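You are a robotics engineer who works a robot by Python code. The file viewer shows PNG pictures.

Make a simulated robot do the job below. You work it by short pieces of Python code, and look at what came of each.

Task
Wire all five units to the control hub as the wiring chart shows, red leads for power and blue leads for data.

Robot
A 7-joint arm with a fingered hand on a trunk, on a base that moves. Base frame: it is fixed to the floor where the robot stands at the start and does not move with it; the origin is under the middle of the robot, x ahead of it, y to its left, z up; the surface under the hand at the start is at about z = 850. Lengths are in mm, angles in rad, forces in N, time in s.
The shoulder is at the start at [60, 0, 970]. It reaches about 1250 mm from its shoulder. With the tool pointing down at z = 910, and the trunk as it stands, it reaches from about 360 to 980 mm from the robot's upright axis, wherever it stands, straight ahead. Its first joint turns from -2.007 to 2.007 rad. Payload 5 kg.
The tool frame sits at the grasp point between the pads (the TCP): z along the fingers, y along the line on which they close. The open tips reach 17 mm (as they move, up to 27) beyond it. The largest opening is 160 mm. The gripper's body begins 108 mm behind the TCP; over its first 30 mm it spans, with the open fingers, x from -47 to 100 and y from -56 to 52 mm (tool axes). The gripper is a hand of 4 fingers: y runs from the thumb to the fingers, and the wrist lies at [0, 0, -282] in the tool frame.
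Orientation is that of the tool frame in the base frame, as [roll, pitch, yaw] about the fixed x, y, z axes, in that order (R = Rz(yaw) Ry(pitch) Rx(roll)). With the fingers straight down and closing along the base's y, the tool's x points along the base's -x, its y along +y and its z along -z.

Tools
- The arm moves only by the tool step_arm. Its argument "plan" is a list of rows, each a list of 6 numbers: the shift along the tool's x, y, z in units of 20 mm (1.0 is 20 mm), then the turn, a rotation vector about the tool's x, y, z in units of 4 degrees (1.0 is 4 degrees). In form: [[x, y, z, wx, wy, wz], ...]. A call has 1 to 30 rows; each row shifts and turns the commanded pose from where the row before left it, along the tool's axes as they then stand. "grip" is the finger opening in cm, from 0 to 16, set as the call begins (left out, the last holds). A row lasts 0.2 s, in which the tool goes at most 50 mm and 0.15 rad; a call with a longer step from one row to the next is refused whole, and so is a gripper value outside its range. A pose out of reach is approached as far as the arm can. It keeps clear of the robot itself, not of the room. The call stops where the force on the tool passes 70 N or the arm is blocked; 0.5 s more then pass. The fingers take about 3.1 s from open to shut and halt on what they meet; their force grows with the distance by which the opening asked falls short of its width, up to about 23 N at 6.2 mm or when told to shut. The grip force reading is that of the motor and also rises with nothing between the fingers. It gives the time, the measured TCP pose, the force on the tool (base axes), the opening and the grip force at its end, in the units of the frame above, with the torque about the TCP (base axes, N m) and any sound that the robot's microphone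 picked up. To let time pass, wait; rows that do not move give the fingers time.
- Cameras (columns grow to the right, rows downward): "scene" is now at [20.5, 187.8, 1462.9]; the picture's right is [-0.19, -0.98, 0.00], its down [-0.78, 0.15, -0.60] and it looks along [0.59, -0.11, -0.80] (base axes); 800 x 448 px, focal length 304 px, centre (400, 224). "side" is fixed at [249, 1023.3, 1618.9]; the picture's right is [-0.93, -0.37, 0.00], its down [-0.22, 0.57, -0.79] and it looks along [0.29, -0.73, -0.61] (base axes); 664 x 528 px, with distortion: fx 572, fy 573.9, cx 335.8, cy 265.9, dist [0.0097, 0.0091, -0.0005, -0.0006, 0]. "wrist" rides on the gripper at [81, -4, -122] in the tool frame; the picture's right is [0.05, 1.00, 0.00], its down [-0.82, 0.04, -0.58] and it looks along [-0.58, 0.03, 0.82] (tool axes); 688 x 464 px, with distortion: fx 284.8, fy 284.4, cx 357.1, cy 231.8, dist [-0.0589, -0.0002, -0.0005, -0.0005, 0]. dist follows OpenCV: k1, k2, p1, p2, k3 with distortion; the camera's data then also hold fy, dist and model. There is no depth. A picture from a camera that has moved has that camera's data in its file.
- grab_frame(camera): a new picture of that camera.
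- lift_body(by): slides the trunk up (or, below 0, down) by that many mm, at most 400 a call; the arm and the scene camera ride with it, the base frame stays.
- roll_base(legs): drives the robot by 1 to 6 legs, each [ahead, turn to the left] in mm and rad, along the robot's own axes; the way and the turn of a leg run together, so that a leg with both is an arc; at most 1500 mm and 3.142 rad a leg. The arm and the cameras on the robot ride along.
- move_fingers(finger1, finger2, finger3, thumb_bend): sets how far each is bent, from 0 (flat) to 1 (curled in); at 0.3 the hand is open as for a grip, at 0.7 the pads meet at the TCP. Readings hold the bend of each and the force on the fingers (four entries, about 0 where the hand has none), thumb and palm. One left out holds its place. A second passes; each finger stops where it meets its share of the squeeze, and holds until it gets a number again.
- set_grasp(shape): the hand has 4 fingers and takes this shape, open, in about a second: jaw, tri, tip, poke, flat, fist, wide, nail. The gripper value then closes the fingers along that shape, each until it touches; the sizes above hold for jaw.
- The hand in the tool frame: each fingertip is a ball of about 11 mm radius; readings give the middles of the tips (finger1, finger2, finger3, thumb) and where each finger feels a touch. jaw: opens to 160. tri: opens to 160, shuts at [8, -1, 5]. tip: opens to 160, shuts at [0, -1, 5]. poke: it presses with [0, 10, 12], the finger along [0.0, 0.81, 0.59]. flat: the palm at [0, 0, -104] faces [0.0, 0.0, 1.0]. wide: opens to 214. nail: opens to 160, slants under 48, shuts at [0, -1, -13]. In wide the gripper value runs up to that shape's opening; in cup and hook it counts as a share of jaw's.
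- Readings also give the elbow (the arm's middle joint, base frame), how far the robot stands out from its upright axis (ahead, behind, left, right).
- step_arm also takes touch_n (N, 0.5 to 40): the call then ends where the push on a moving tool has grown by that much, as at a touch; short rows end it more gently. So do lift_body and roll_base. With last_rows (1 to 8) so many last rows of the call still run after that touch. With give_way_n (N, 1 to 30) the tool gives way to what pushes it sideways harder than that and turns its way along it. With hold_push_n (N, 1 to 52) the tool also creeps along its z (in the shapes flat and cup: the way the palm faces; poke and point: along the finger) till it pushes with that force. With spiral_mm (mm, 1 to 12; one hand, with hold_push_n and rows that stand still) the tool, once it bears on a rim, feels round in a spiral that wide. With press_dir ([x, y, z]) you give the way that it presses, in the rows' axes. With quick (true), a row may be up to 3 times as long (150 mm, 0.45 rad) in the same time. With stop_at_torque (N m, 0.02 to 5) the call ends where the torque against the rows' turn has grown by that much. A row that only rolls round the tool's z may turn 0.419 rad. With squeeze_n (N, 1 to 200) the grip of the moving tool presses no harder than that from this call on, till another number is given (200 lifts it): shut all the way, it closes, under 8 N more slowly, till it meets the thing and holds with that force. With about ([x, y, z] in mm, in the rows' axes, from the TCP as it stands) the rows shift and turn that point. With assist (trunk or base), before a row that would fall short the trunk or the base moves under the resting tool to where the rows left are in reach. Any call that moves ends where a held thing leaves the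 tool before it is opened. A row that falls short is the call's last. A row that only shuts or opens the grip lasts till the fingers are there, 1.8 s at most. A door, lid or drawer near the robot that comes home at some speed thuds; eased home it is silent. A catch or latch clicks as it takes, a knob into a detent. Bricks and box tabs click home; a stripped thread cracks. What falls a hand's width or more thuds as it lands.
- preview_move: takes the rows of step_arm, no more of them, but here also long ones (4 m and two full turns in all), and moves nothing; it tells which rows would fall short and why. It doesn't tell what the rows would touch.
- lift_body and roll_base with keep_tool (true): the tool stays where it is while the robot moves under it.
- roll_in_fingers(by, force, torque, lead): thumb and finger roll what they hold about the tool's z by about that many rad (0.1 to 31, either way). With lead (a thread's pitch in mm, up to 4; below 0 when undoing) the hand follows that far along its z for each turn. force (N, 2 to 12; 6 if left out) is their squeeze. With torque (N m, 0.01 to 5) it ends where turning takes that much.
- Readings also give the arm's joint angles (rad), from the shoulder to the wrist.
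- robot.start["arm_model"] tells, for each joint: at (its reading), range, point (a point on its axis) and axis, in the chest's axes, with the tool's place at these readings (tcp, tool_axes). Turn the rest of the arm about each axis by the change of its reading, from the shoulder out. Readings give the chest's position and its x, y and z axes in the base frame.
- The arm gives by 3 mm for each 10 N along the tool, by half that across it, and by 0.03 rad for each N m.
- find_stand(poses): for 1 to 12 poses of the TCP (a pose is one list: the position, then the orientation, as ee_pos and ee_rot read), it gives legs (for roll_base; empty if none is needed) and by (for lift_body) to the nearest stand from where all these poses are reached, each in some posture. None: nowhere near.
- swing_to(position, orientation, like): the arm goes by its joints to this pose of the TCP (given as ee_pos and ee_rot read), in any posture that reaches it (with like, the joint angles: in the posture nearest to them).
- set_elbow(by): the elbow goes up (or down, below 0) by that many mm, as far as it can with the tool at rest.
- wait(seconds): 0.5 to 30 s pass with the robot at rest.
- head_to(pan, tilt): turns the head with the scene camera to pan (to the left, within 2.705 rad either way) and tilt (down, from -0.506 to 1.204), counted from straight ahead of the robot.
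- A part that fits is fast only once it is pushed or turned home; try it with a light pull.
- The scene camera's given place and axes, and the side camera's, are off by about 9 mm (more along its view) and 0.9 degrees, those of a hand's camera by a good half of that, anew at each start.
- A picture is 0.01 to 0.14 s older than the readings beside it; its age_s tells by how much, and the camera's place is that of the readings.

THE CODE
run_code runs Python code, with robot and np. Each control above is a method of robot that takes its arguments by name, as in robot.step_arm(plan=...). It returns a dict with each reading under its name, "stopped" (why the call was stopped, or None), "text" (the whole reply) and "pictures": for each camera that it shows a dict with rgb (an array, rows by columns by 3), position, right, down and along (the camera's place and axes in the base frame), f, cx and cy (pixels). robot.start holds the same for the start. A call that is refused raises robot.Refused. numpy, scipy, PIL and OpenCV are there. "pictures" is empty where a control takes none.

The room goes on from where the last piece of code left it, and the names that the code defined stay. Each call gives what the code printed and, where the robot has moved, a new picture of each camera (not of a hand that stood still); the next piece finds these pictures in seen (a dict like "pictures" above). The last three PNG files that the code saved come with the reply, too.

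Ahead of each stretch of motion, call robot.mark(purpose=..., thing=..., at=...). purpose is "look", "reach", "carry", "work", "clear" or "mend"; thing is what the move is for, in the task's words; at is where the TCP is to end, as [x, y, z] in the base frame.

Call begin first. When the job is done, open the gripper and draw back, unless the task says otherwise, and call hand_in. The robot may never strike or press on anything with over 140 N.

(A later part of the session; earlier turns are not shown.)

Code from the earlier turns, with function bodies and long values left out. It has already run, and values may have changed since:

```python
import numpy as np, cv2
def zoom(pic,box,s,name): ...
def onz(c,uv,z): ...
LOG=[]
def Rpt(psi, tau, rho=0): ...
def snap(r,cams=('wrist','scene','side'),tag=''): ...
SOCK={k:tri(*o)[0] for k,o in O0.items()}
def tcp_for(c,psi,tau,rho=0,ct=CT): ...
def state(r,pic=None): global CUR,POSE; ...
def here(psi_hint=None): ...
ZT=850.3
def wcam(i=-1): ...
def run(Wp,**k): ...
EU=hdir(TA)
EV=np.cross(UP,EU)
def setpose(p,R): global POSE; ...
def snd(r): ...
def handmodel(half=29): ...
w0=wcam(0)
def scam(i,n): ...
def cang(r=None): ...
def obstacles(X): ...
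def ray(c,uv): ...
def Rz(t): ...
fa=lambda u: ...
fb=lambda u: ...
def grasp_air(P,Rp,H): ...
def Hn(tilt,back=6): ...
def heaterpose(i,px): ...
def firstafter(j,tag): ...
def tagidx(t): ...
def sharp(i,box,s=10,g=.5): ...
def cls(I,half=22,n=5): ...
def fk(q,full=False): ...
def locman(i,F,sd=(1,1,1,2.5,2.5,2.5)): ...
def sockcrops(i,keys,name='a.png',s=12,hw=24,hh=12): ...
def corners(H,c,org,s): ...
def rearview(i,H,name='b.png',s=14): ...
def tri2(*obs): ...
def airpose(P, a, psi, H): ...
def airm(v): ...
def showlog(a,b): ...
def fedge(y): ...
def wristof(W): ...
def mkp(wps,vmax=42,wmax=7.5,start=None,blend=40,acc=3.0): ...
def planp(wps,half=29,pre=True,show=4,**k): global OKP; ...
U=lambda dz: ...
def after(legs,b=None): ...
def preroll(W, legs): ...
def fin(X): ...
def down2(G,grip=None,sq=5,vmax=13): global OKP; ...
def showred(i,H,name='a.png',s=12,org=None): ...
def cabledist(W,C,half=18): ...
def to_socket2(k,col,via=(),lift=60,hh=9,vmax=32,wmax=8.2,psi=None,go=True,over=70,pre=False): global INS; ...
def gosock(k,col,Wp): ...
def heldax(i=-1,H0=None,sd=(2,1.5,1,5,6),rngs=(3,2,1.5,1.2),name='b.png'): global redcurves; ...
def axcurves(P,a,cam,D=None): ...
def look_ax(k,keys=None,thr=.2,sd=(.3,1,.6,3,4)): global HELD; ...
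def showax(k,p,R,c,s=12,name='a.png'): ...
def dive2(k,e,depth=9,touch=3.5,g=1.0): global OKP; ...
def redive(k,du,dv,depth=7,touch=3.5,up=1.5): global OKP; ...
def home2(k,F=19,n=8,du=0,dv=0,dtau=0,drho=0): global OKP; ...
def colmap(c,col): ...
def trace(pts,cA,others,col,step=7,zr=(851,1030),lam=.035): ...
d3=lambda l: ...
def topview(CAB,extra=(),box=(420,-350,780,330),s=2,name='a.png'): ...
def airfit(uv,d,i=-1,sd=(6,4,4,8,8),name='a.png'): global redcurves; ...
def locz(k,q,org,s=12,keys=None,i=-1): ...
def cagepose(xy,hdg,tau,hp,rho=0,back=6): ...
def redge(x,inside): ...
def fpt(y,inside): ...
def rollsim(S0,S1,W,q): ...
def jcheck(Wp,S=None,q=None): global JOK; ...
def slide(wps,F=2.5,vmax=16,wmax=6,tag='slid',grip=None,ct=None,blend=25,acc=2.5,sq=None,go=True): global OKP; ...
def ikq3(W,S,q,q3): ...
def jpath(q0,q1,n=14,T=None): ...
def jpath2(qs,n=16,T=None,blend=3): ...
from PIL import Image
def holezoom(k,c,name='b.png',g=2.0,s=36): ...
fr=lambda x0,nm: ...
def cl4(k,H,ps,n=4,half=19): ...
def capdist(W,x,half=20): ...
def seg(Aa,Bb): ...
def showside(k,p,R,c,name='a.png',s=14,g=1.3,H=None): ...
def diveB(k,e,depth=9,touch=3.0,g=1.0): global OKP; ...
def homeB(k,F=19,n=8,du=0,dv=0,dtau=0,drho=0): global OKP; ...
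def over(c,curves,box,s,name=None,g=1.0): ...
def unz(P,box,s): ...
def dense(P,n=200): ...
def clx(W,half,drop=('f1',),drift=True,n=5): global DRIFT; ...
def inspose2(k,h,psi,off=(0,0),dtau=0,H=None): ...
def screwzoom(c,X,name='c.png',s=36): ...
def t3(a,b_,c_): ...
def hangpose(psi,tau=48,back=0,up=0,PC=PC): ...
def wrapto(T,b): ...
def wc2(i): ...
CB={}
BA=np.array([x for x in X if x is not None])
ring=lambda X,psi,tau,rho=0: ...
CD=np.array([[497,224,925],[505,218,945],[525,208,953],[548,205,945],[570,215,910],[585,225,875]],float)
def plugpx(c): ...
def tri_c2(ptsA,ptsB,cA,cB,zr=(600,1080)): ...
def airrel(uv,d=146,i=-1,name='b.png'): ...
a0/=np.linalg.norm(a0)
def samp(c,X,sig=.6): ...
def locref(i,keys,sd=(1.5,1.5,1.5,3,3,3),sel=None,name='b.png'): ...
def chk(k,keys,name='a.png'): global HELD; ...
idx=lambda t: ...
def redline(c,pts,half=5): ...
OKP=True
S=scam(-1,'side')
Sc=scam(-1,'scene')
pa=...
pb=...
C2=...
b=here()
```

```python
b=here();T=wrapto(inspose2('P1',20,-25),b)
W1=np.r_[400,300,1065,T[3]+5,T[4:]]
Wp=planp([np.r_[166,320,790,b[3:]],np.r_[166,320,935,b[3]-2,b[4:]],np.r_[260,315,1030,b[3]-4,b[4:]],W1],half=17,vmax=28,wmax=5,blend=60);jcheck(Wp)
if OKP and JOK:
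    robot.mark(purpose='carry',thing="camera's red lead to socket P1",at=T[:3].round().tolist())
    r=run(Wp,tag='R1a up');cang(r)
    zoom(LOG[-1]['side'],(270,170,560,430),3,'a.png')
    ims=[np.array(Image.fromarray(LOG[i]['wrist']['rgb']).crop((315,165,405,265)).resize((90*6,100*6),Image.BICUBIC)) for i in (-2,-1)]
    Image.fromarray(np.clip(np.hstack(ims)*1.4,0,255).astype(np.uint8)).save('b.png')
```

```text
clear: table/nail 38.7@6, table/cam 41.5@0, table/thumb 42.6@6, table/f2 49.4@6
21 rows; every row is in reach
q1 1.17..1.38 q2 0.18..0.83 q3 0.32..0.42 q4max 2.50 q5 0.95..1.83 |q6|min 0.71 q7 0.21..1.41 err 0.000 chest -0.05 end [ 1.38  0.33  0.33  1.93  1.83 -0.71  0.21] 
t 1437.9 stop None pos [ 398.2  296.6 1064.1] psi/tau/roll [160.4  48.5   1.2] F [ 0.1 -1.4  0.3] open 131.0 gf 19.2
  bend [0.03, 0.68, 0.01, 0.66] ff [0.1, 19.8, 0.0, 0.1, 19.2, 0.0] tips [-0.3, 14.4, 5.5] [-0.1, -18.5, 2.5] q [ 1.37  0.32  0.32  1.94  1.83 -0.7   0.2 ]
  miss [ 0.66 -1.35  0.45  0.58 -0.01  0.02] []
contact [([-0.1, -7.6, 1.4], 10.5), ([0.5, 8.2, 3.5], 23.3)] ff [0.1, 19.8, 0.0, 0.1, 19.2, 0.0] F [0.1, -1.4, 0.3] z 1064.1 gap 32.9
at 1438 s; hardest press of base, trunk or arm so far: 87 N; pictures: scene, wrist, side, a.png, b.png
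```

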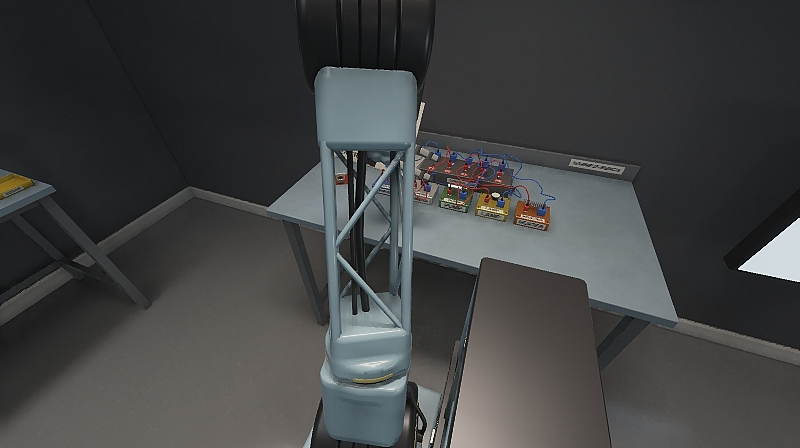

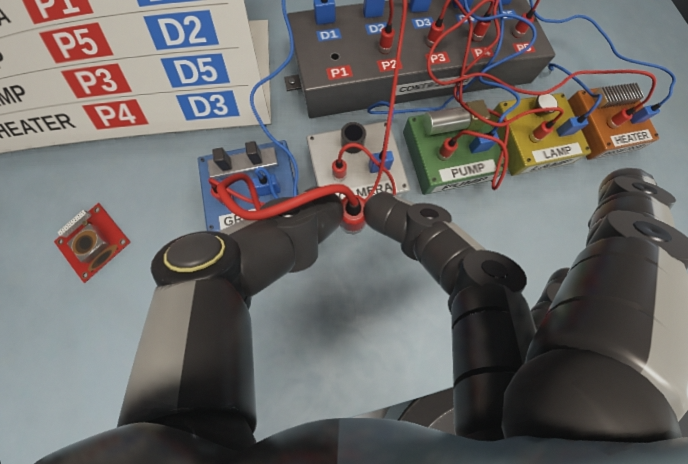

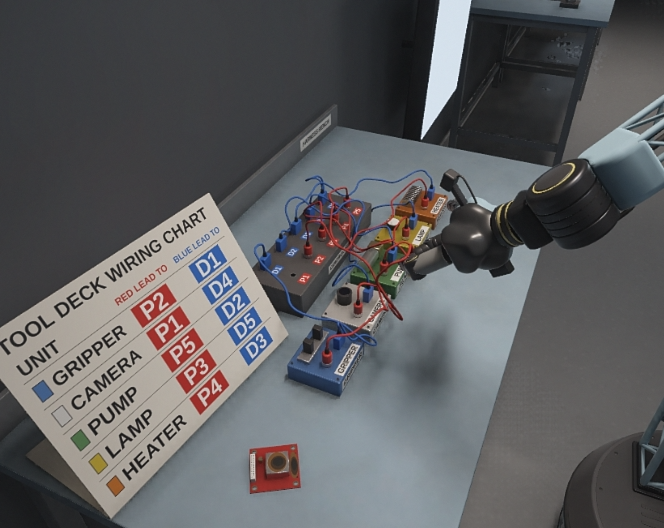

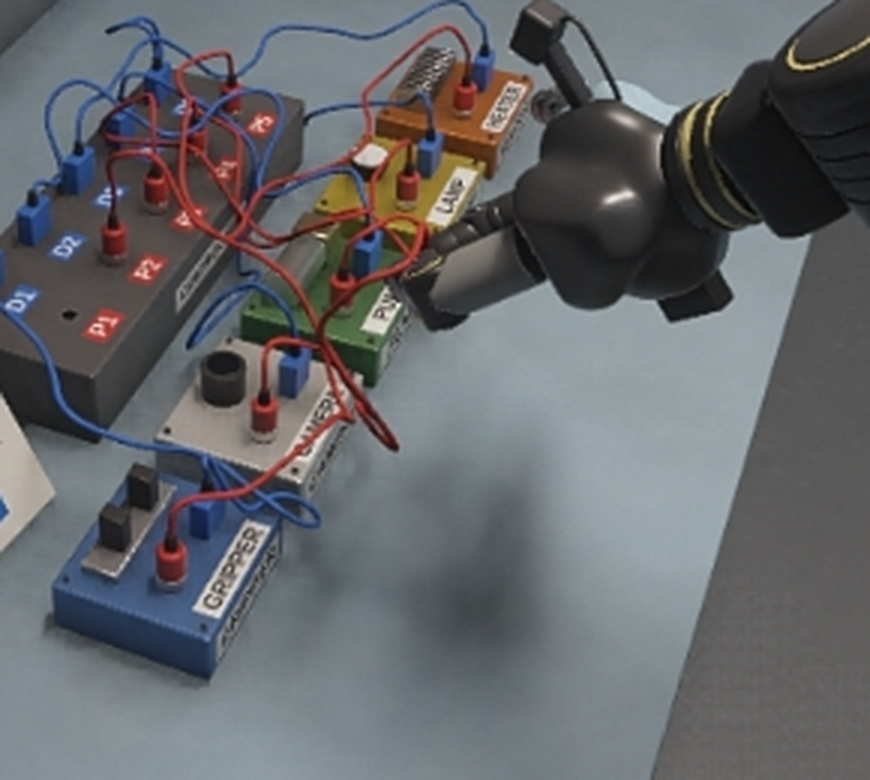

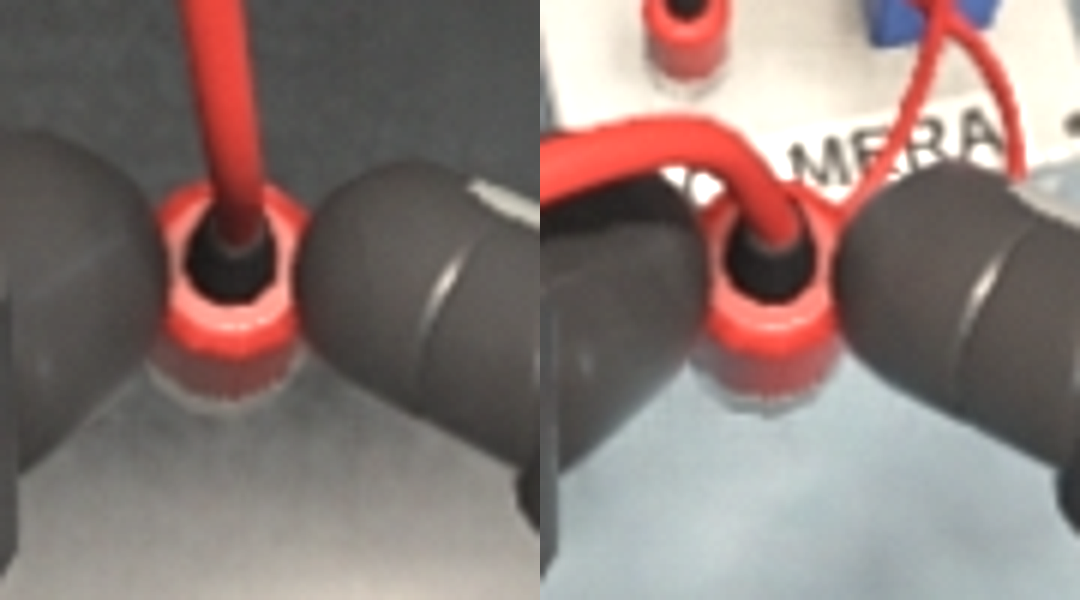

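```python
b=here()
W2=T+np.array([-3,1,55,0,0,0])
Wp=planp([np.r_[530,268,1085,T[3]+2,T[4:]],T+np.array([-20,6,95,0,0,0]),W2],half=17,vmax=26,wmax=5,blend=50);jcheck(Wp)
if OKP and JOK:
    r=run(Wp,tag='above P1');cang(r)
    zoom(LOG[-1]['side'],(220,160,460,400),4,'a.png')
```

```text
clear: chart/thumb 46.2@13, chart/nail 73.7@10, plug P2/f2 79.1@13, plug D1/nail 80.4@13
13 rows; every row is in reach
q1 1.37..1.46 q2 0.32..0.76 q3 0.28..0.32 q4max 1.93 q5 1.83..1.97 |q6|min 0.70 q7 -0.13..0.20 err 0.000 chest -0.06 end [ 1.45  0.76  0.28  1.3   1.94 -0.75 -0.11] 
t 1440.2 stop stopped in row 9: the held thing left the tool; the commanded pose is now the measured one pos [ 554.5  261.4 1081.7] psi/tau/roll [155.9  48.3   1. ] F [0.5 0.1 1. ] open 128.2 gf 0.0
  bend [0.01, 0.73, 0.0, 0.67] ff [0.0, 0.0, 0.0, 0.0, 0.0, 0.1] tips [-0.4, 4.8, 2.1] [0.2, -12.6, 1.0] q [ 1.45  0.56  0.32  1.51  1.96 -0.77 -0.06]
  miss [-82.31  22.42  51.26   0.86  -0.61  -0.12] []
contact [None, None] ff [0.0, 0.0, 0.0, 0.0, 0.0, 0.1] F [0.5, 0.1, 1.0] z 1081.7 gap 17.4
at 1441 s; hardest press of base, trunk or arm so far: 87 N; pictures: scene, wrist, side, a.png
```

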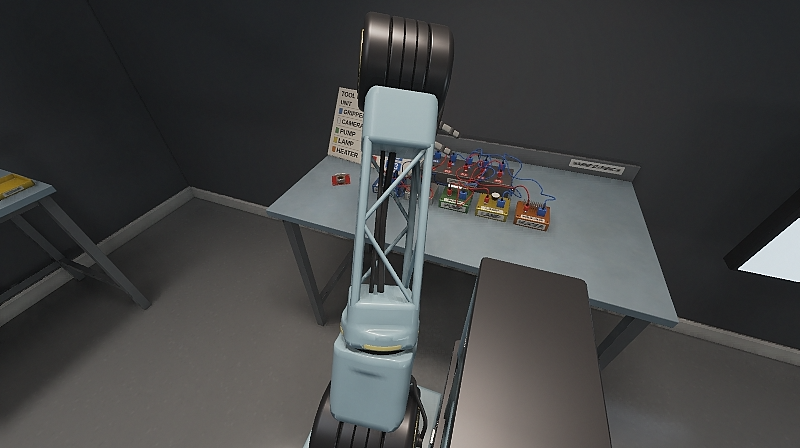

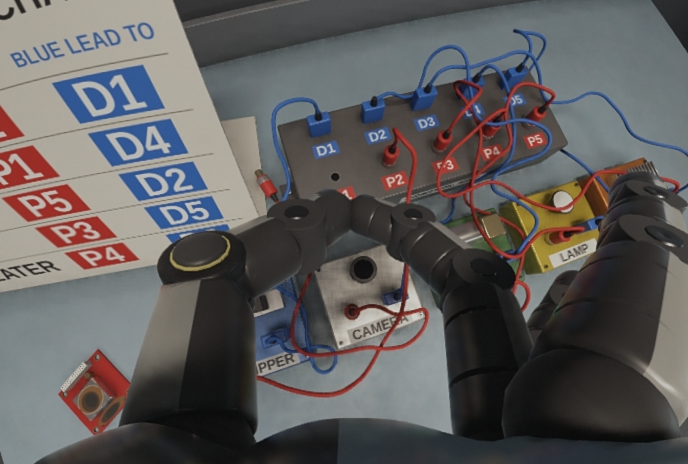

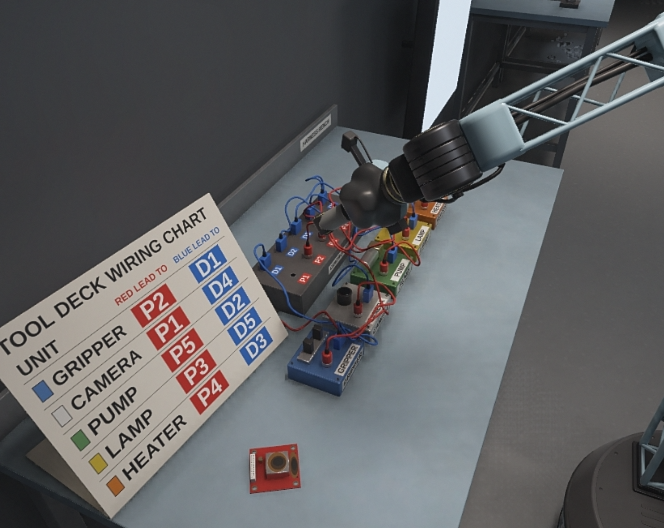

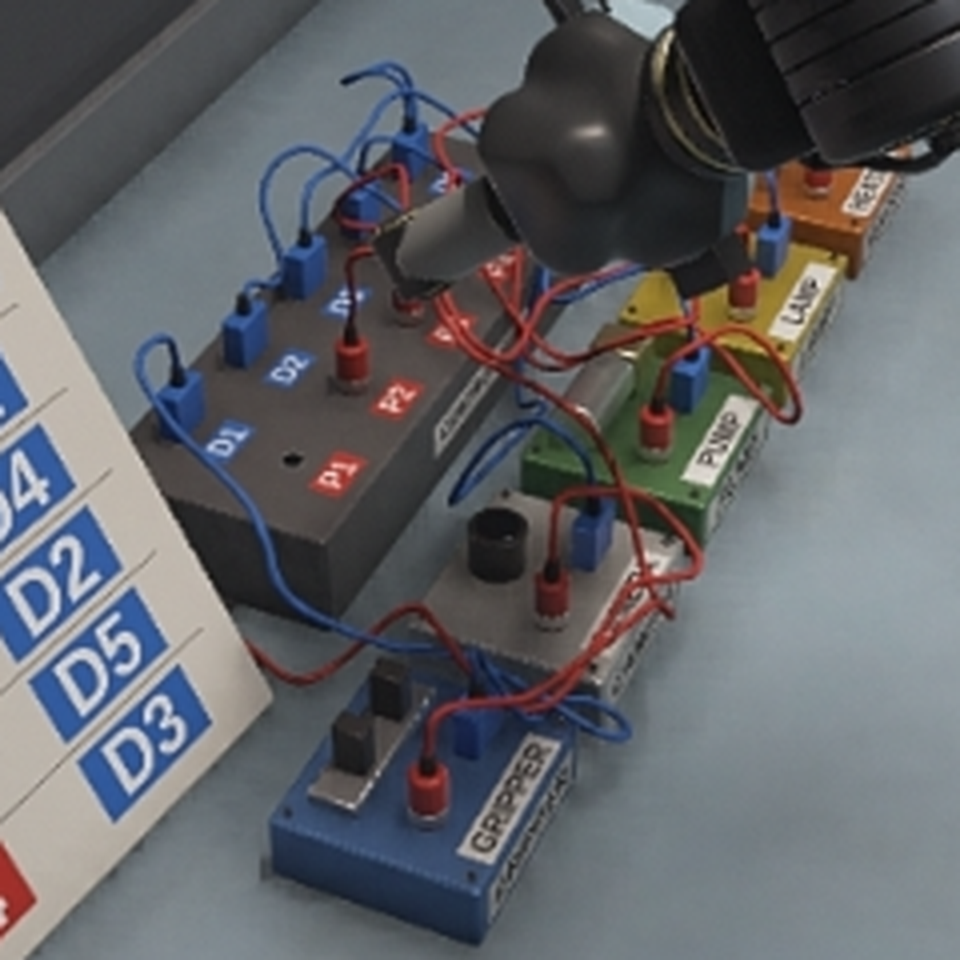

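```python
print(snd(CUR))
snap(CUR,tag='R1a fell')
zoom(LOG[-1]['wrist'],(215,90,455,410),3,'a.png');zoom(LOG[-1]['side'],(270,280,405,380),7,'b.png');zoom(LOG[-1]['scene'],(370,140,450,220),10,'c.png')
```

```text
[]
at 1441 s; hardest press of base, trunk or arm so far: 87 N; pictures: a.png, b.png, c.png
```

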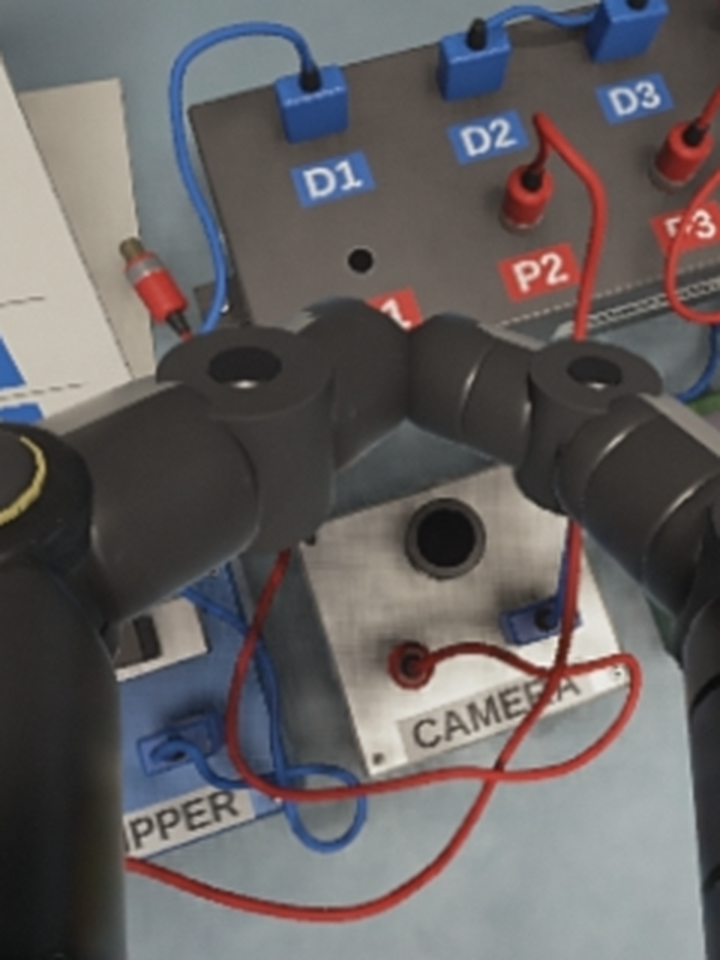

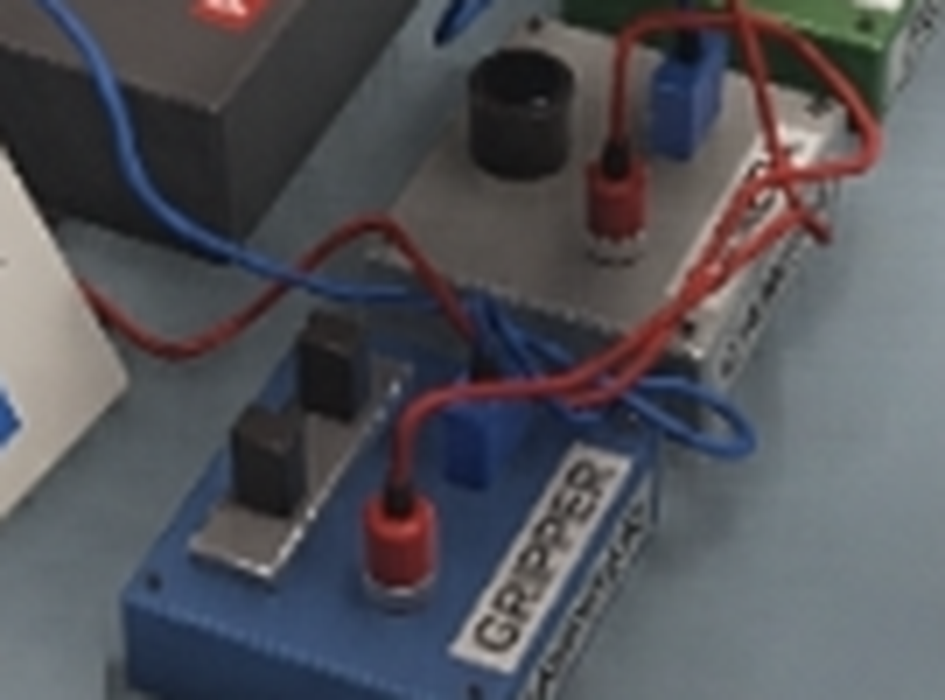

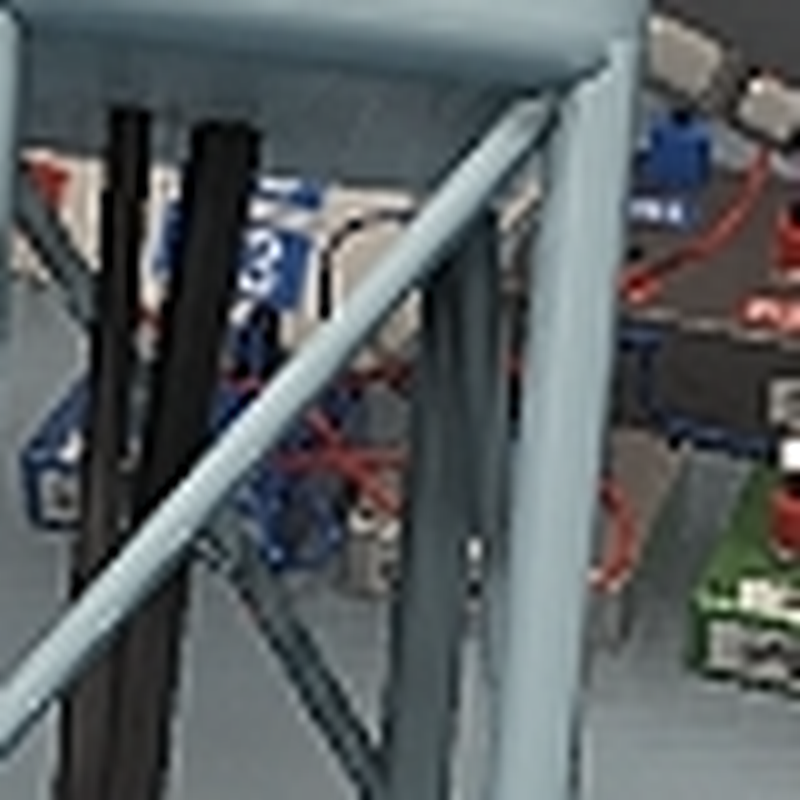

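```python
p,R,c=locref(-1,['D1','P2','D3'],name=None);setpose(p,R);S=scam(-1,'side')
bw=(215,90);bs=(270,280)
print('plug',onz(c,unz((160,290),bw,3),ZT+8).round(),'boot',onz(c,unz((188,335),bw,3),ZT+8).round(),'tip',onz(c,unz((128,242),bw,3),ZT+7).round())
pw=redline(c,unz([(285,555),(268,595),(248,645),(235,700),(234,750),(262,785),(320,793),(400,780),(480,772),(560,772),(615,735),(634,680)],bw,3),half=3)
ps=unz([(85,290),(130,335),(175,352),(230,325),(290,275),(340,235),(378,222),(420,265),(465,325),(520,385),(570,402),(620,380),(680,300),(720,230),(760,185),(820,175),(868,158),(872,125),(830,60),(770,22),(690,20),(635,30),(618,80),(615,145)],bs,7)
Xr=tri_c2(pw,ps,c,S,zr=(855,990))
print('blue');print(np.round(BA))
over(S,[np.array(BA)],(240,230,405,380),6,'a.png');over(c,[np.array(BA)],(215,90,455,410),3,'b.png')
```

```text
locref [ 4.34  1.04 -0.01  1.41  2.42  1.91] rms 0.26
plug [689. 318. 858.] boot [664. 313. 858.] tip [716. 324. 857.]
[309.48 274.49] [554. 303. 899.] 0.4
[303.72 287.79] [542. 314. 903.] 0.4
[297.65 304.65] [528. 326. 904.] 0.4
[292.44 322.78] [512. 337. 902.] 0.0
[292.49 339.5 ] [496. 344. 899.] 0.6
[301.81 351.2 ] [481. 338. 900.] 0.7
[321.19 354.58] [472. 319. 910.] 0.3
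[347.98 350.64] [466. 292. 918.] 0.1
[374.54 347.54] [458. 266. 917.] 0.3
[401.01 346.27] [456. 244. 945.] 0.3
[418.73 333.88] [450. 216. 903.] 0.1
[426.46 316.38] [464. 201. 905.] 0.0
blue
[[627. 309. 930.]
 [616. 325. 932.]
 [606. 340. 935.]
 [592. 349. 935.]
 [579. 348. 929.]
 [564. 344. 922.]
 [549. 337. 916.]
 [536. 327. 909.]
 [521. 323. 904.]
 [501. 327. 899.]
 [483. 331. 893.]]
at 1441 s; hardest press of base, trunk or arm so far: 87 N; pictures: a.png, b.png
```

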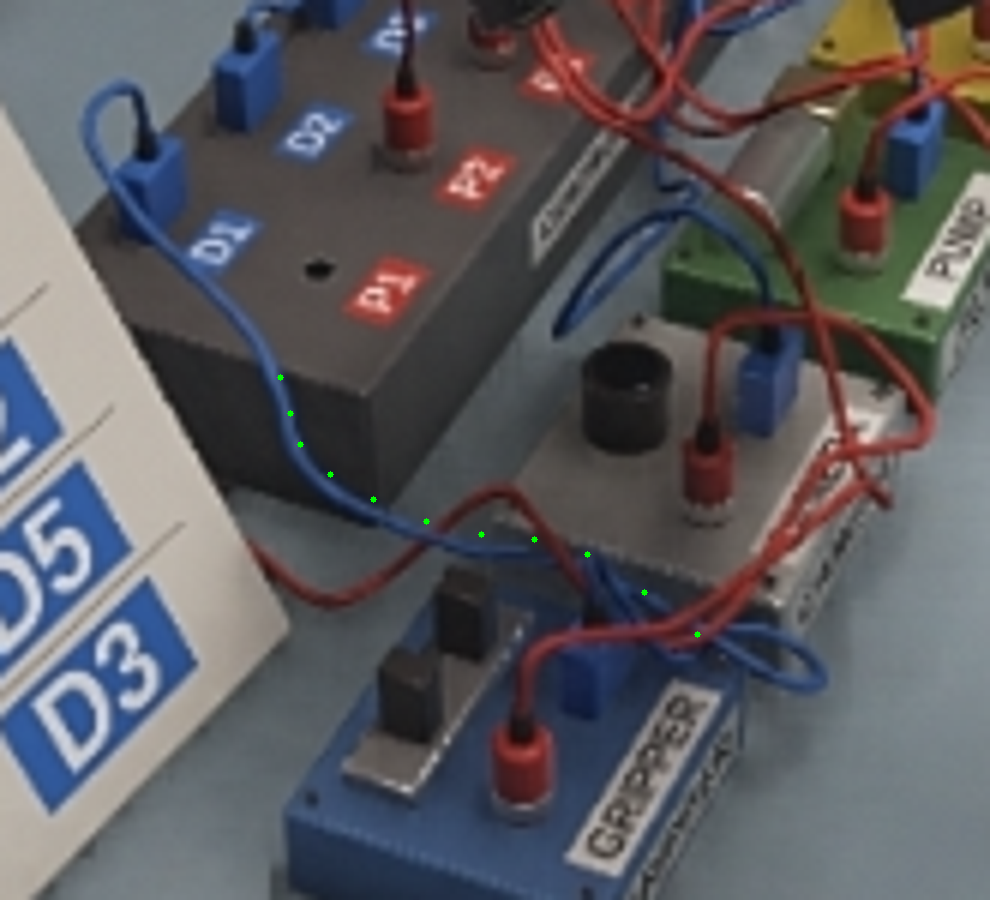

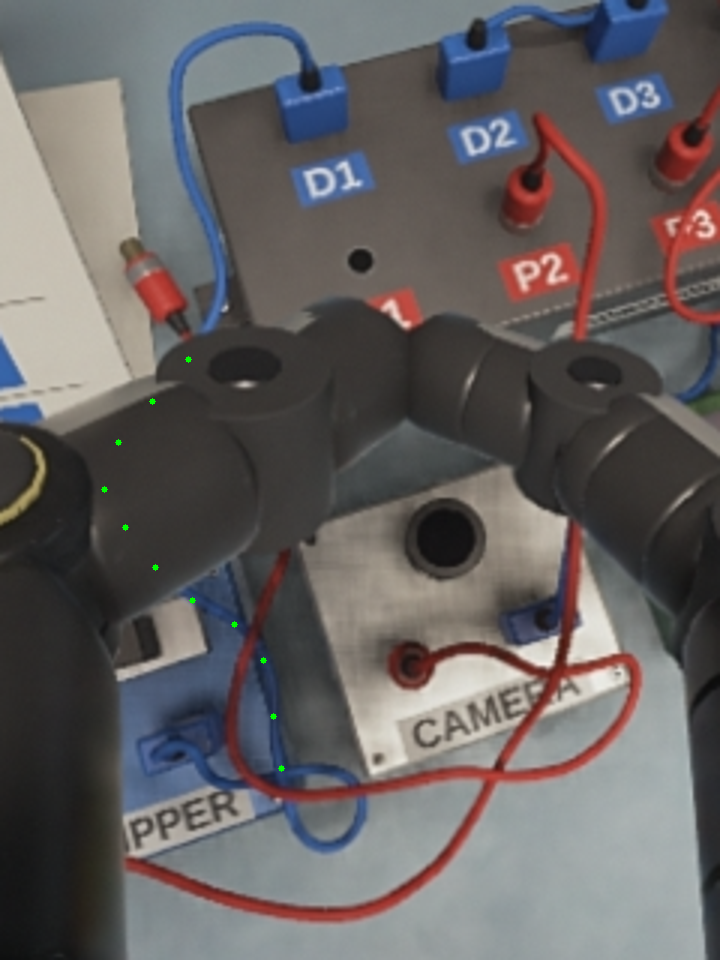

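```python
print('low',onz(S,unz((175,352),bs,7),853).round())
def ony(c,uv,y):
    o,v=ray(c,np.array(uv,float));return o+v*(y-o[1])/v[1]
for q in [(378,222),(340,235),(290,275),(230,325),(175,352),(130,335),(85,290)]:
    print(q,[ony(S,unz(q,bs,7),y).round().tolist() for y in (295,305,315)])
print('cam corner',onz(c,unz((293,532),bw,3),887).round(),onz(S,unz((365,255),bs,7),887).round(),'hub corner',onz(S,unz((222,112),bs,7),911.3).round(),'chart corner',onz(S,unz((125,380),bs,7),851).round(), 'grip corner',onz(c,unz((233,555),bw,3),887).round())
```

```text
low [609. 322. 853.]
(378, 222) [[560.0, 295.0, 894.0], [555.0, 305.0, 904.0], [551.0, 315.0, 914.0]]
(340, 235) [[571.0, 295.0, 885.0], [566.0, 305.0, 895.0], [562.0, 315.0, 906.0]]
(290, 275) [[586.0, 295.0, 865.0], [581.0, 305.0, 876.0], [577.0, 315.0, 886.0]]
(230, 325) [[605.0, 295.0, 840.0], [600.0, 305.0, 851.0], [595.0, 315.0, 861.0]]
(175, 352) [[623.0, 295.0, 823.0], [617.0, 305.0, 834.0], [612.0, 315.0, 845.0]]
(130, 335) [[636.0, 295.0, 825.0], [631.0, 305.0, 836.0], [626.0, 315.0, 847.0]]
(85, 290) [[650.0, 295.0, 838.0], [644.0, 305.0, 849.0], [639.0, 315.0, 859.0]]
cam corner [562. 298. 887.] [561. 301. 887.] hub corner [608. 288. 911.] chart corner [618. 335. 851.] grip corner [563. 322. 887.]
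at 1441 s; hardest press of base, trunk or arm so far: 87 N; pictures: none, as the robot has not moved
```

```python
CR=np.array([(496,344,899),(512,337,902),(528,326,904),(542,314,903),(554,303,900),(565,303,893),(580,308,879),(596,315,861),(610,322,853),(640,320,860),(664,313,858)],float)
sR=np.r_[0,np.cumsum(np.linalg.norm(np.diff(CR,axis=0),axis=1))];cab_=lambda s:np.array([np.interp(s,sR,CR[:,j]) for j in range(3)]).T
CRd=cab_(np.linspace(0,sR[-1],70));print(sR.round())
DRIFT=False;N_,Pn_,Rs_=handmodel(20);DRIFT=True;N_=np.array(N_)
def score(x,ret=False):
    s,psi,tau,rho,zt,yt=x;W=tcp_for(cab_(s),psi,tau,rho,np.array([0,yt,zt]));X=W[:3]+Pn_@Rpt(*W[3:]).T
    o={k:(d-Rs_) for k,d in obstacles(X).items()};m=min(v.min() for v in o.values())
    dc=(np.linalg.norm(X[:,None]-CRd,axis=2)-Rs_[:,None]-2).min()
    if ret: return W,sorted([(round(float(v.min()),1),k,str(N_[v.argmin()])) for k,v in o.items()])[:5],dc
    return -min(m,dc+1)
from scipy.optimize import differential_evolution
import time as _t;t0=_t.time()
for bnds in ([(55,125),(100,230),(-25,50),(-20,40),(-8,-4),(-3,2)],):
    res=differential_evolution(score,bnds,maxiter=22,popsize=10,seed=1,polish=False);print(res.x.round(1),score(res.x,True),_t.time()-t0)
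    o=np.argsort(res.population_energies)[:8]
    for j in o: print(res.population[j].round(),round(-res.population_energies[j],1))
```

```text
[  0.  18.  37.  56.  72.  85. 106. 131. 149. 180. 205.]
[ 56.1 103.6  15.9  11.4  -4.1  -2.6] (array([539.31, 311.81, 899.54, 103.64,  15.88,  11.42]), [(-0.3, 'unit g', 'thumb'), (0.2, 'unit c', 'f2'), (8.0, 'feat g', 'thumb'), (10.5, 'plug cP', 'f2'), (23.4, 'plug gD', 'f2')], np.float64(-1.2818825713177766)) 13.450636863708496
[ 56. 104.  16.  11.  -4.  -3.] -0.3
[ 56. 102.  14.  14.  -4.  -2.] -0.3
[ 55. 106.  27.  10.  -4.  -1.] -0.5
[ 57. 105.  15.  12.  -4.  -2.] -0.5
[ 56. 106.  21.   9.  -4.  -2.] -0.5
[ 56. 108.  31.   9.  -4.  -2.] -0.6
[ 57. 104.  14.  12.  -4.  -2.] -0.6
[ 56. 103.  15.  12.  -4.  -2.] -0.7
at 1441 s; hardest press of base, trunk or arm so far: 87 N; pictures: none, as the robot has not moved
```

```python
DRIFT=False;N_,Pn_,Rs_=handmodel(22);DRIFT=True;N_=np.array(N_)
t0=_t.time()
res=differential_evolution(score,[(50,80),(60,125),(0,35),(-10,20),(-9,-6),(-4,3)],maxiter=30,popsize=10,seed=2,polish=False);print(res.x.round(1),score(res.x,True),_t.time()-t0)
o=np.argsort(res.population_energies)[:8]
for j in o: print(res.population[j].round(),round(-res.population_energies[j],1))
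W,_,_=score(res.x,True);b=here();W=wrapto(W,b)
print('BA',cabledist(W,np.array(BA),22));print('C2',cabledist(W,C2,22))
print('R1 front',cabledist(W,np.array([(496,344,899),(481,338,900),(472,319,910),(466,292,918),(458,266,917),(450,216,903),(464,201,905),(470,240,945),(495,268,955),(500,274,930)],float),22))
jcheck(mkp([W+U(60),W]))
```

```text
[ 51.4  93.5   5.5 -10.   -6.    2.6] (array([542.4 , 316.41, 897.76,  93.48,   5.51,  -9.96]), [(1.6, 'unit c', 'f2'), (1.6, 'unit g', 'thumb'), (11.5, 'feat g', 'thumb'), (16.8, 'plug gD', 'f2'), (19.2, 'plug cP', 'f2')], np.float64(0.6161032768748012)) 17.146477460861206
[ 51.  93.   6. -10.  -6.   3.] 1.6
[ 51.  93.   7. -10.  -6.   3.] 1.6
[ 51.  93.   5. -10.  -6.   3.] 1.6
[ 51.  93.   6. -10.  -6.   3.] 1.5
[ 51.  93.   4. -10.  -6.   3.] 1.5
[ 51.  93.   6. -10.  -6.   3.] 1.5
[ 51.  93.   7. -10.  -6.   3.] 1.5
[ 51.  94.   7. -10.  -6.   3.] 1.5
BA {'f2': (-3, [507.0, 315.0, 901.0], [508.0, 325.0, 901.0]), 'f3d': (21, [451.0, 343.0, 902.0], [483.0, 331.0, 893.0]), 'thumb': (8, [562.0, 333.0, 918.0], [558.0, 341.0, 919.0])}
C2 {'f2': (13, [485.0, 317.0, 931.0], [464.0, 332.0, 921.0]), 'f1': (9, [430.0, 283.0, 910.0], [450.0, 278.0, 901.0]), 'f3d': (-6, [462.0, 346.0, 931.0], [468.0, 342.0, 926.0]), 'f3': (7, [454.0, 347.0, 942.0], [468.0, 342.0, 926.0]), 'f1d': (-9, [453.0, 283.0, 901.0], [450.0, 278.0, 901.0])}
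R1 front {'f2': (8, [491.0, 316.0, 923.0], [471.0, 315.0, 911.0]), 'f1': (9, [445.0, 285.0, 932.0], [462.0, 279.0, 917.0]), 'f3d': (13, [455.0, 344.0, 912.0], [478.0, 331.0, 904.0]), 'f1d': (-9, [458.0, 284.0, 918.0], [463.0, 283.0, 918.0])}
q1 1.45..1.56 q2 0.57..0.93 q3 0.32..0.54 q4max 1.51 q5 1.96..2.52 |q6|min 0.77 q7 -0.07..0.54 err 0.000 chest -0.01 end [ 1.56  0.93  0.53  1.14  2.51 -1.08  0.54]
at 1441 s; hardest press of base, trunk or arm so far: 87 N; pictures: none, as the robot has not moved
```

```python
b=here()
G=wrapto(tcp_for([543,313,903],99,11,2,np.array([0,-1,-4.5])),b);print(np.round(G,1),clx(G,21,drop=(),drift=False))
Hv=G+U(48)
Wp=planp([np.r_[546,295,1045,G[3]+14,20,2],Hv+np.r_[0,0,35,0,0,0],Hv],half=21,vmax=34,wmax=7,blend=40);jcheck(Wp)
print([(j,min(v[0] for v in o.values())) for j,o in [(j,cabledist(w,C2,22)) for j,w in enumerate(Wp)] if o])
if OKP and JOK:
    robot.mark(purpose='mend',thing="camera's red lead",at=G[:3].round().tolist())
    r=run(Wp,grip=2.2,squeeze_n=200,tag='over R1 arch')
    over(wcam(-1),[CRd[::2],np.array(BA)],(170,60,520,420),3,'a.png')
    over(scam(-1,'side'),[CRd[::2]],(270,270,405,380),7,'b.png')
```

```text
[ 542.   312.   898.6 -261.    11.     2. ] [(-2.5, 'unit c', 'f2'), (1.2, 'unit g', 'thumb'), (3.9, 'unit c', 'thumb'), (6.3, 'unit g', 'nail'), (6.6, 'unit c', 'nail')]
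clear: feat g/thumb 25.8@14, feat g/nail 26.0@14, plug cP/f2 28.2@14, feat g/f2 33.7@14
14 rows; every row is in reach
q1 1.39..1.46 q2 0.57..1.04 q3 0.32..0.52 q4max 1.51 q5 1.96..2.52 |q6|min 0.77 q7 -0.08..0.32 err 0.000 chest -0.07 end [ 1.46  1.04  0.52  0.79  2.52 -1.49  0.32] 
[(13, 23), (14, 18)]
t 1443.8 stop None pos [541.3 313.3 942.8] psi/tau/roll [99.2 10.9  2.2] F [-0.1  0.4  0.1] open 22.6 gf 0.0
  bend [0.01, 0.65, 0.01, 0.64] ff [0.0, 0.0, 0.1, 0.0, 0.0, 0.1] tips [-0.2, 20.8, 6.2] [-0.3, -23.5, 3.8] q [ 1.48  1.04  0.56  0.81  2.49 -1.49  0.33]
  miss [-0.06  0.83 -3.45  0.07 -0.13  0.23] []
at 1444 s; hardest press of base, trunk or arm so far: 87 N; pictures: scene, wrist, side, a.png, b.png
```

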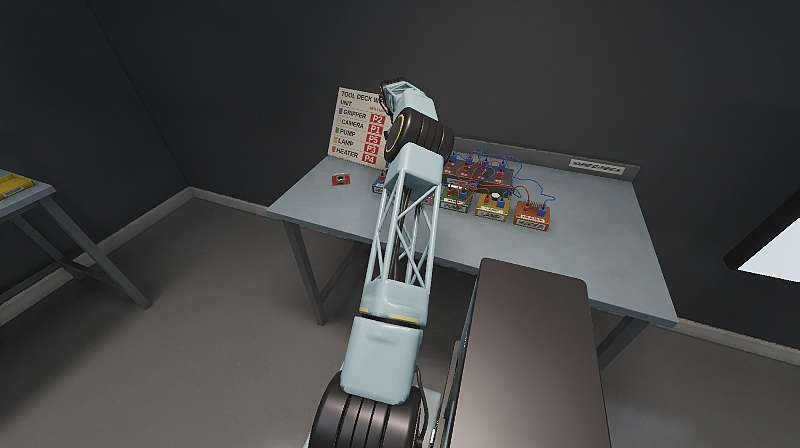

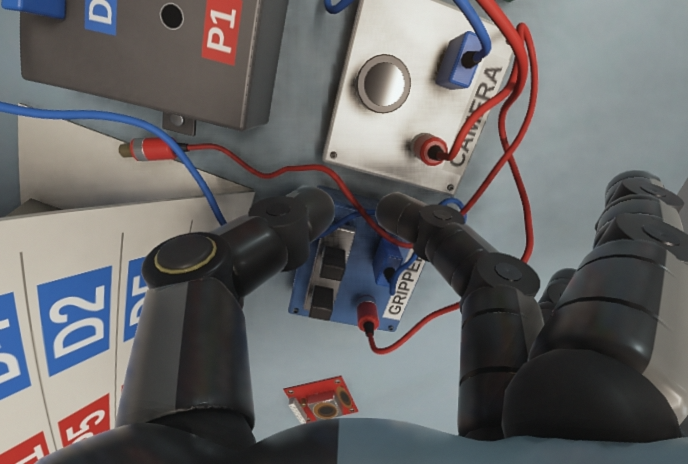

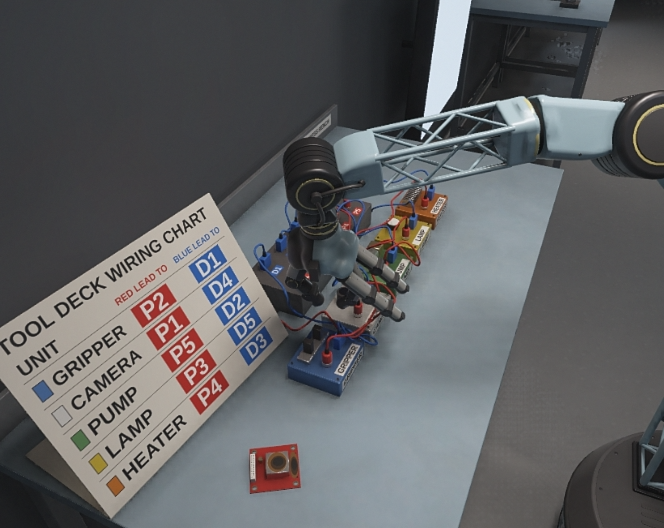

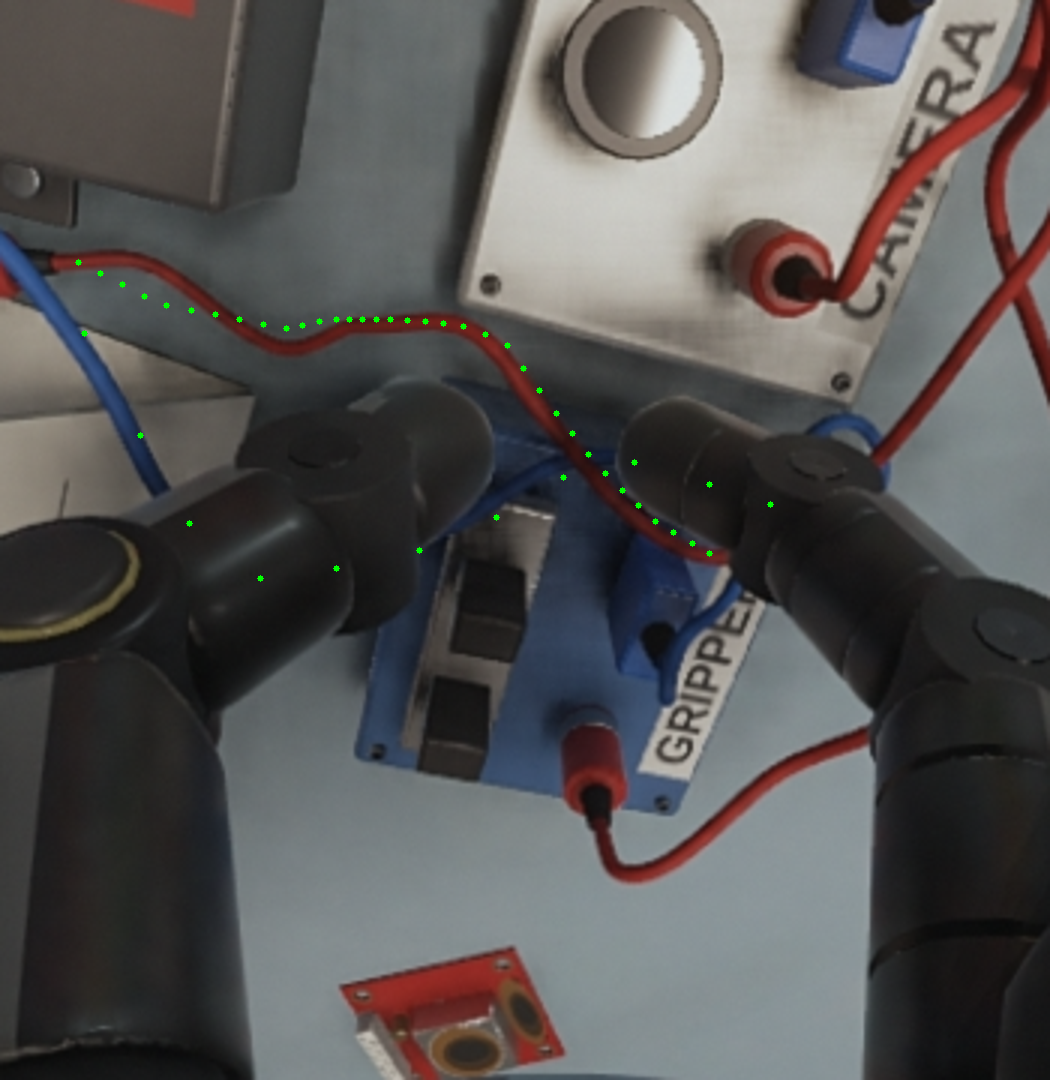

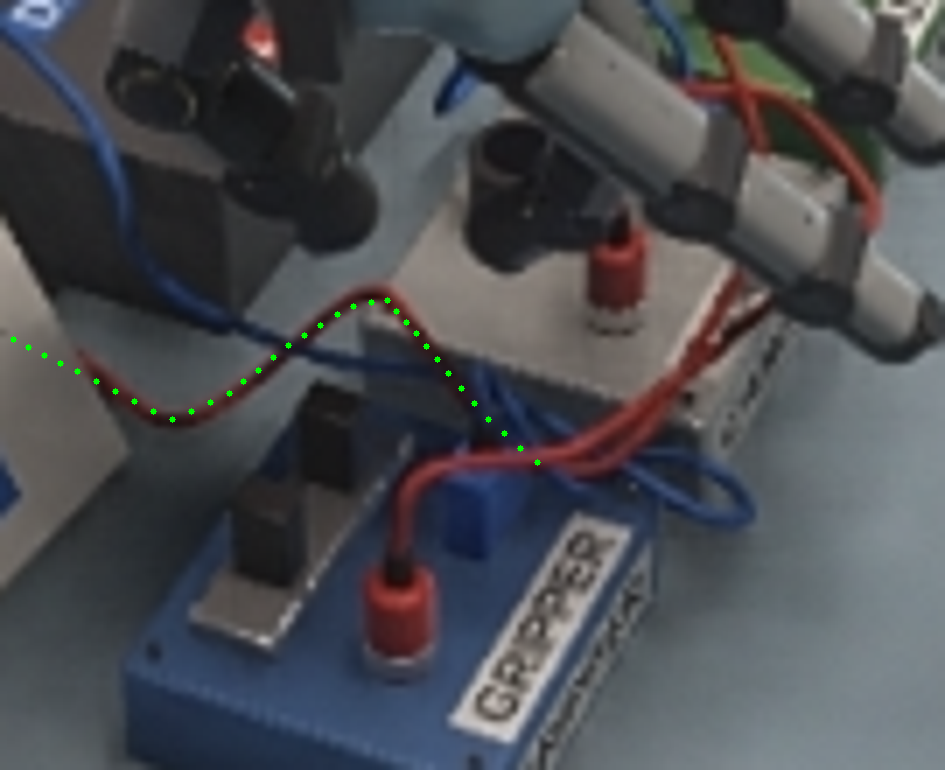

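```python
p,R,c=locref(-1,['P1'],name=None);print(p-POSE[0]);setpose(p,R);S=scam(-1,'side')
bw=(170,60);bs=(270,270)
pw=redline(c,unz([(400,322),(450,323),(485,338),(510,368),(535,402),(562,440),(590,475),(620,505),(660,535)],bw,3),half=3)
ps=redline(S,unz([(290,347),(315,322),(345,300),(372,290),(395,303),(415,330),(440,360),(465,392),(490,420),(520,450)],bs,7),half=2)
Xr=np.array(tri_c2(pw,ps,c,S,zr=(865,930)))
print('blue');pwb=unz([(470,520),(520,480),(570,458),(610,458)],bw,3);psb=unz([(230,325),(290,350),(350,362),(410,368),(470,372),(500,385)],bs,7);Xb=tri_c2(pwb,psb,c,S,zr=(870,940))
for nm,q in [('cam back-left',(457,301)),('cam front-left',(852,408)),('grip back-right',(443,378)),('grip edge',(600,425))]: print(nm,onz(c,unz(q,bw,3),886.7).round(1))
print('model', [ (SOCK['cP']+u*EU+29*EV).round(1) for u in (62,-35.7)],[(SOCK['gP']+u*EU-79*EV).round(1) for u in (62,-35.7)])
```

```text
locref [ 2.   -0.57 -0.87  0.92  2.41 -0.23] rms 0.36
[-2.06 -1.47  0.62]
code744:6: RuntimeWarning: invalid value encountered in divide
  v=ni.map_coordinates(m,[(q[1]+s*n[1]),(q[0]+s*n[0])],order=1);v=np.clip(v-.4*v.max(),0,None);out.append(q+n*(s@v)/v.sum())
Traceback (most recent call last):
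  File "code768", line 5, in <module>
    Xr=np.array(tri_c2(pw,ps,c,S,zr=(865,930)))
                ~~~~~~^^^^^^^^^^^^^^^^^^^^^^^^
  File "code717", line 6, in tri_c2
    t=np.linalg.lstsq(np.c_[v,-v2],o2-o,rcond=None)[0];e=np.linalg.norm(o+t[0]*v-o2-t[1]*v2)
      ~~~~~~~~~~~~~~~^^^^^^^^^^^^^^^^^^^^^^^^^^^^^^
numpy.linalg.LinAlgError: SVD did not converge in Linear Least Squares
at 1444 s; hardest press of base, trunk or arm so far: 87 N; pictures: none, as the robot has not moved
```

```python
ps=unz([(290,347),(315,322),(345,300),(372,290),(395,303),(415,330),(440,360),(465,392),(490,420),(520,450)],bs,7)
Xr=np.array(tri_c2(pw,ps,c,S,zr=(865,930)))
print('blue');pwb=unz([(470,520),(520,480),(570,458),(610,458)],bw,3);psb=unz([(230,325),(290,350),(350,362),(410,368),(470,372),(500,385)],bs,7);Xb=tri_c2(pwb,psb,c,S,zr=(870,940))
for nm,q in [('cam back-left',(457,301)),('cam front-left',(852,408)),('grip back-right',(443,378)),('grip edge',(600,425))]: print(nm,onz(c,unz(q,bw,3),886.7).round(1))
print('model', [ (SOCK['cP']+u*EU+29*EV).round(1) for u in (62,-35.7)],[(SOCK['gP']+u*EU-79*EV).round(1) for u in (62,-35.7)])
```

```text
[302.82 167.37] [575. 306. 885.] 0.1
[319.48 167.28] [564. 301. 896.] 0.1
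[330.96 172.44] [556. 302. 900.] 0.1
[339.52 182.15] [550. 306. 903.] 0.0
[347.82 193.51] [543. 313. 903.] 0.1
[357.48 205.68] [535. 319. 904.] 0.1
[366.83 217.24] [527. 326. 904.] 0.0
[376.32 227.65] [519. 332. 903.] 0.0
[389.35 238.03] [508. 339. 902.] 0.1
blue
[326.17 232.83] [552. 339. 911.] 0.0
[342.83 219.5 ] [543. 331. 904.] 0.1
[359.5  212.17] [533. 324. 901.] 0.0
[372.83 212.17] [524. 323. 902.] 0.1
cam back-left [563.6 297.9 886.7]
cam front-left [466.1 303.4 886.7]
grip back-right [563.8 316.  886.7]
grip edge [525.3 320.  886.7]
model [array([563.4, 299.8, 887.4]), array([465.9, 305.4, 887.4])] [array([564.9, 326.3, 887.4]), array([467.4, 332. , 887.4])]
at 1444 s; hardest press of base, trunk or arm so far: 87 N; pictures: none, as the robot has not moved
```

```python
b=here()
G=wrapto(tcp_for([543,313,903],95,8,2,np.array([0,-1.2,-6.])),b);print(np.round(G,1),clx(G,21,drop=(),drift=False))
Wp=planp([G+U(20),G],half=21,vmax=10,wmax=3,blend=10,pre=False);jcheck(Wp)
robot.mark(purpose='mend',thing="camera's red lead",at=G[:3].round().tolist())
r=run(Wp,touch_n=2.5,tag='astride R1 b')
zoom(LOG[-1]['wrist'],(260,120,460,320),5,'a.png');zoom(LOG[-1]['side'],(280,280,400,370),8,'b.png')
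p,R,c=locref(-1,['P1'],name=None);print(p-POSE[0]);setpose(p,R)
for x in Xr[1:8]: print(np.round(R.T@(x-p),1))
print('blue',[np.round(R.T@(x-p),1) for x in Xb])
```

```text
[ 541.7  312.   897.1 -265.     8.     2. ] [(-2.2, 'unit c', 'f2'), (1.6, 'unit g', 'thumb'), (2.2, 'unit c', 'thumb'), (5.3, 'unit c', 'nail'), (6.9, 'unit g', 'nail')]
clear: unit c/f2 -2.2@8, unit g/thumb 1.6@8, unit c/thumb 2.2@8, unit c/nail 5.3@6
q1 1.48..1.51 q2 1.03..1.07 q3 0.56..0.57 q4max 0.85 q5 2.49..2.52 |q6|min 1.41 q7 0.33..0.41 err 0.000 chest -0.05 end [ 1.51  1.07  0.57  0.85  2.52 -1.41  0.41] 
t 1446.5 stop stopped in row 8: the force on the tool changed by as much as was asked; the commanded pose now lies on the row's line, as far along as the tool got pos [543.3 314.7 902.4] psi/tau/roll [95.2  8.2  1.8] F [-0.4  0.   2. ] open 22.5 gf 0.1
  bend [0.01, 0.65, 0.01, 0.64] ff [0.0, 2.0, 0.0, 0.0, 0.0, 0.0] tips [-0.2, 20.8, 6.2] [0.4, -24.3, 4.2] q [ 1.5   1.07  0.56  0.84  2.52 -1.42  0.4 ]
  miss [ 4.2   1.43  6.39  0.35  0.35 -0.39] []
locref [-15.34  -8.51  19.83  -0.11 -11.77  -4.14] rms 0.48
[ 15.92   3.78 -22.12]
[ 18.2  -0.5 -12. ]
[ 17.3   7.3 -16.3]
[ 12.6  13.3 -19.4]
[  6.1  19.4 -20.9]
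[ -1.2  26.6 -22.5]
[ -8.5  33.8 -23.7]
[-15.7  41.4 -24. ]
blue [array([-18.3,   7.9, -32.5]), array([-11.5,  18. , -24.7]), array([ -6.9,  28.7, -20.5]), array([ -5.8,  37.7, -20.7])]
at 1446 s; hardest press of base, trunk or arm so far: 87 N; pictures: scene, wrist, side, a.png, b.png
```

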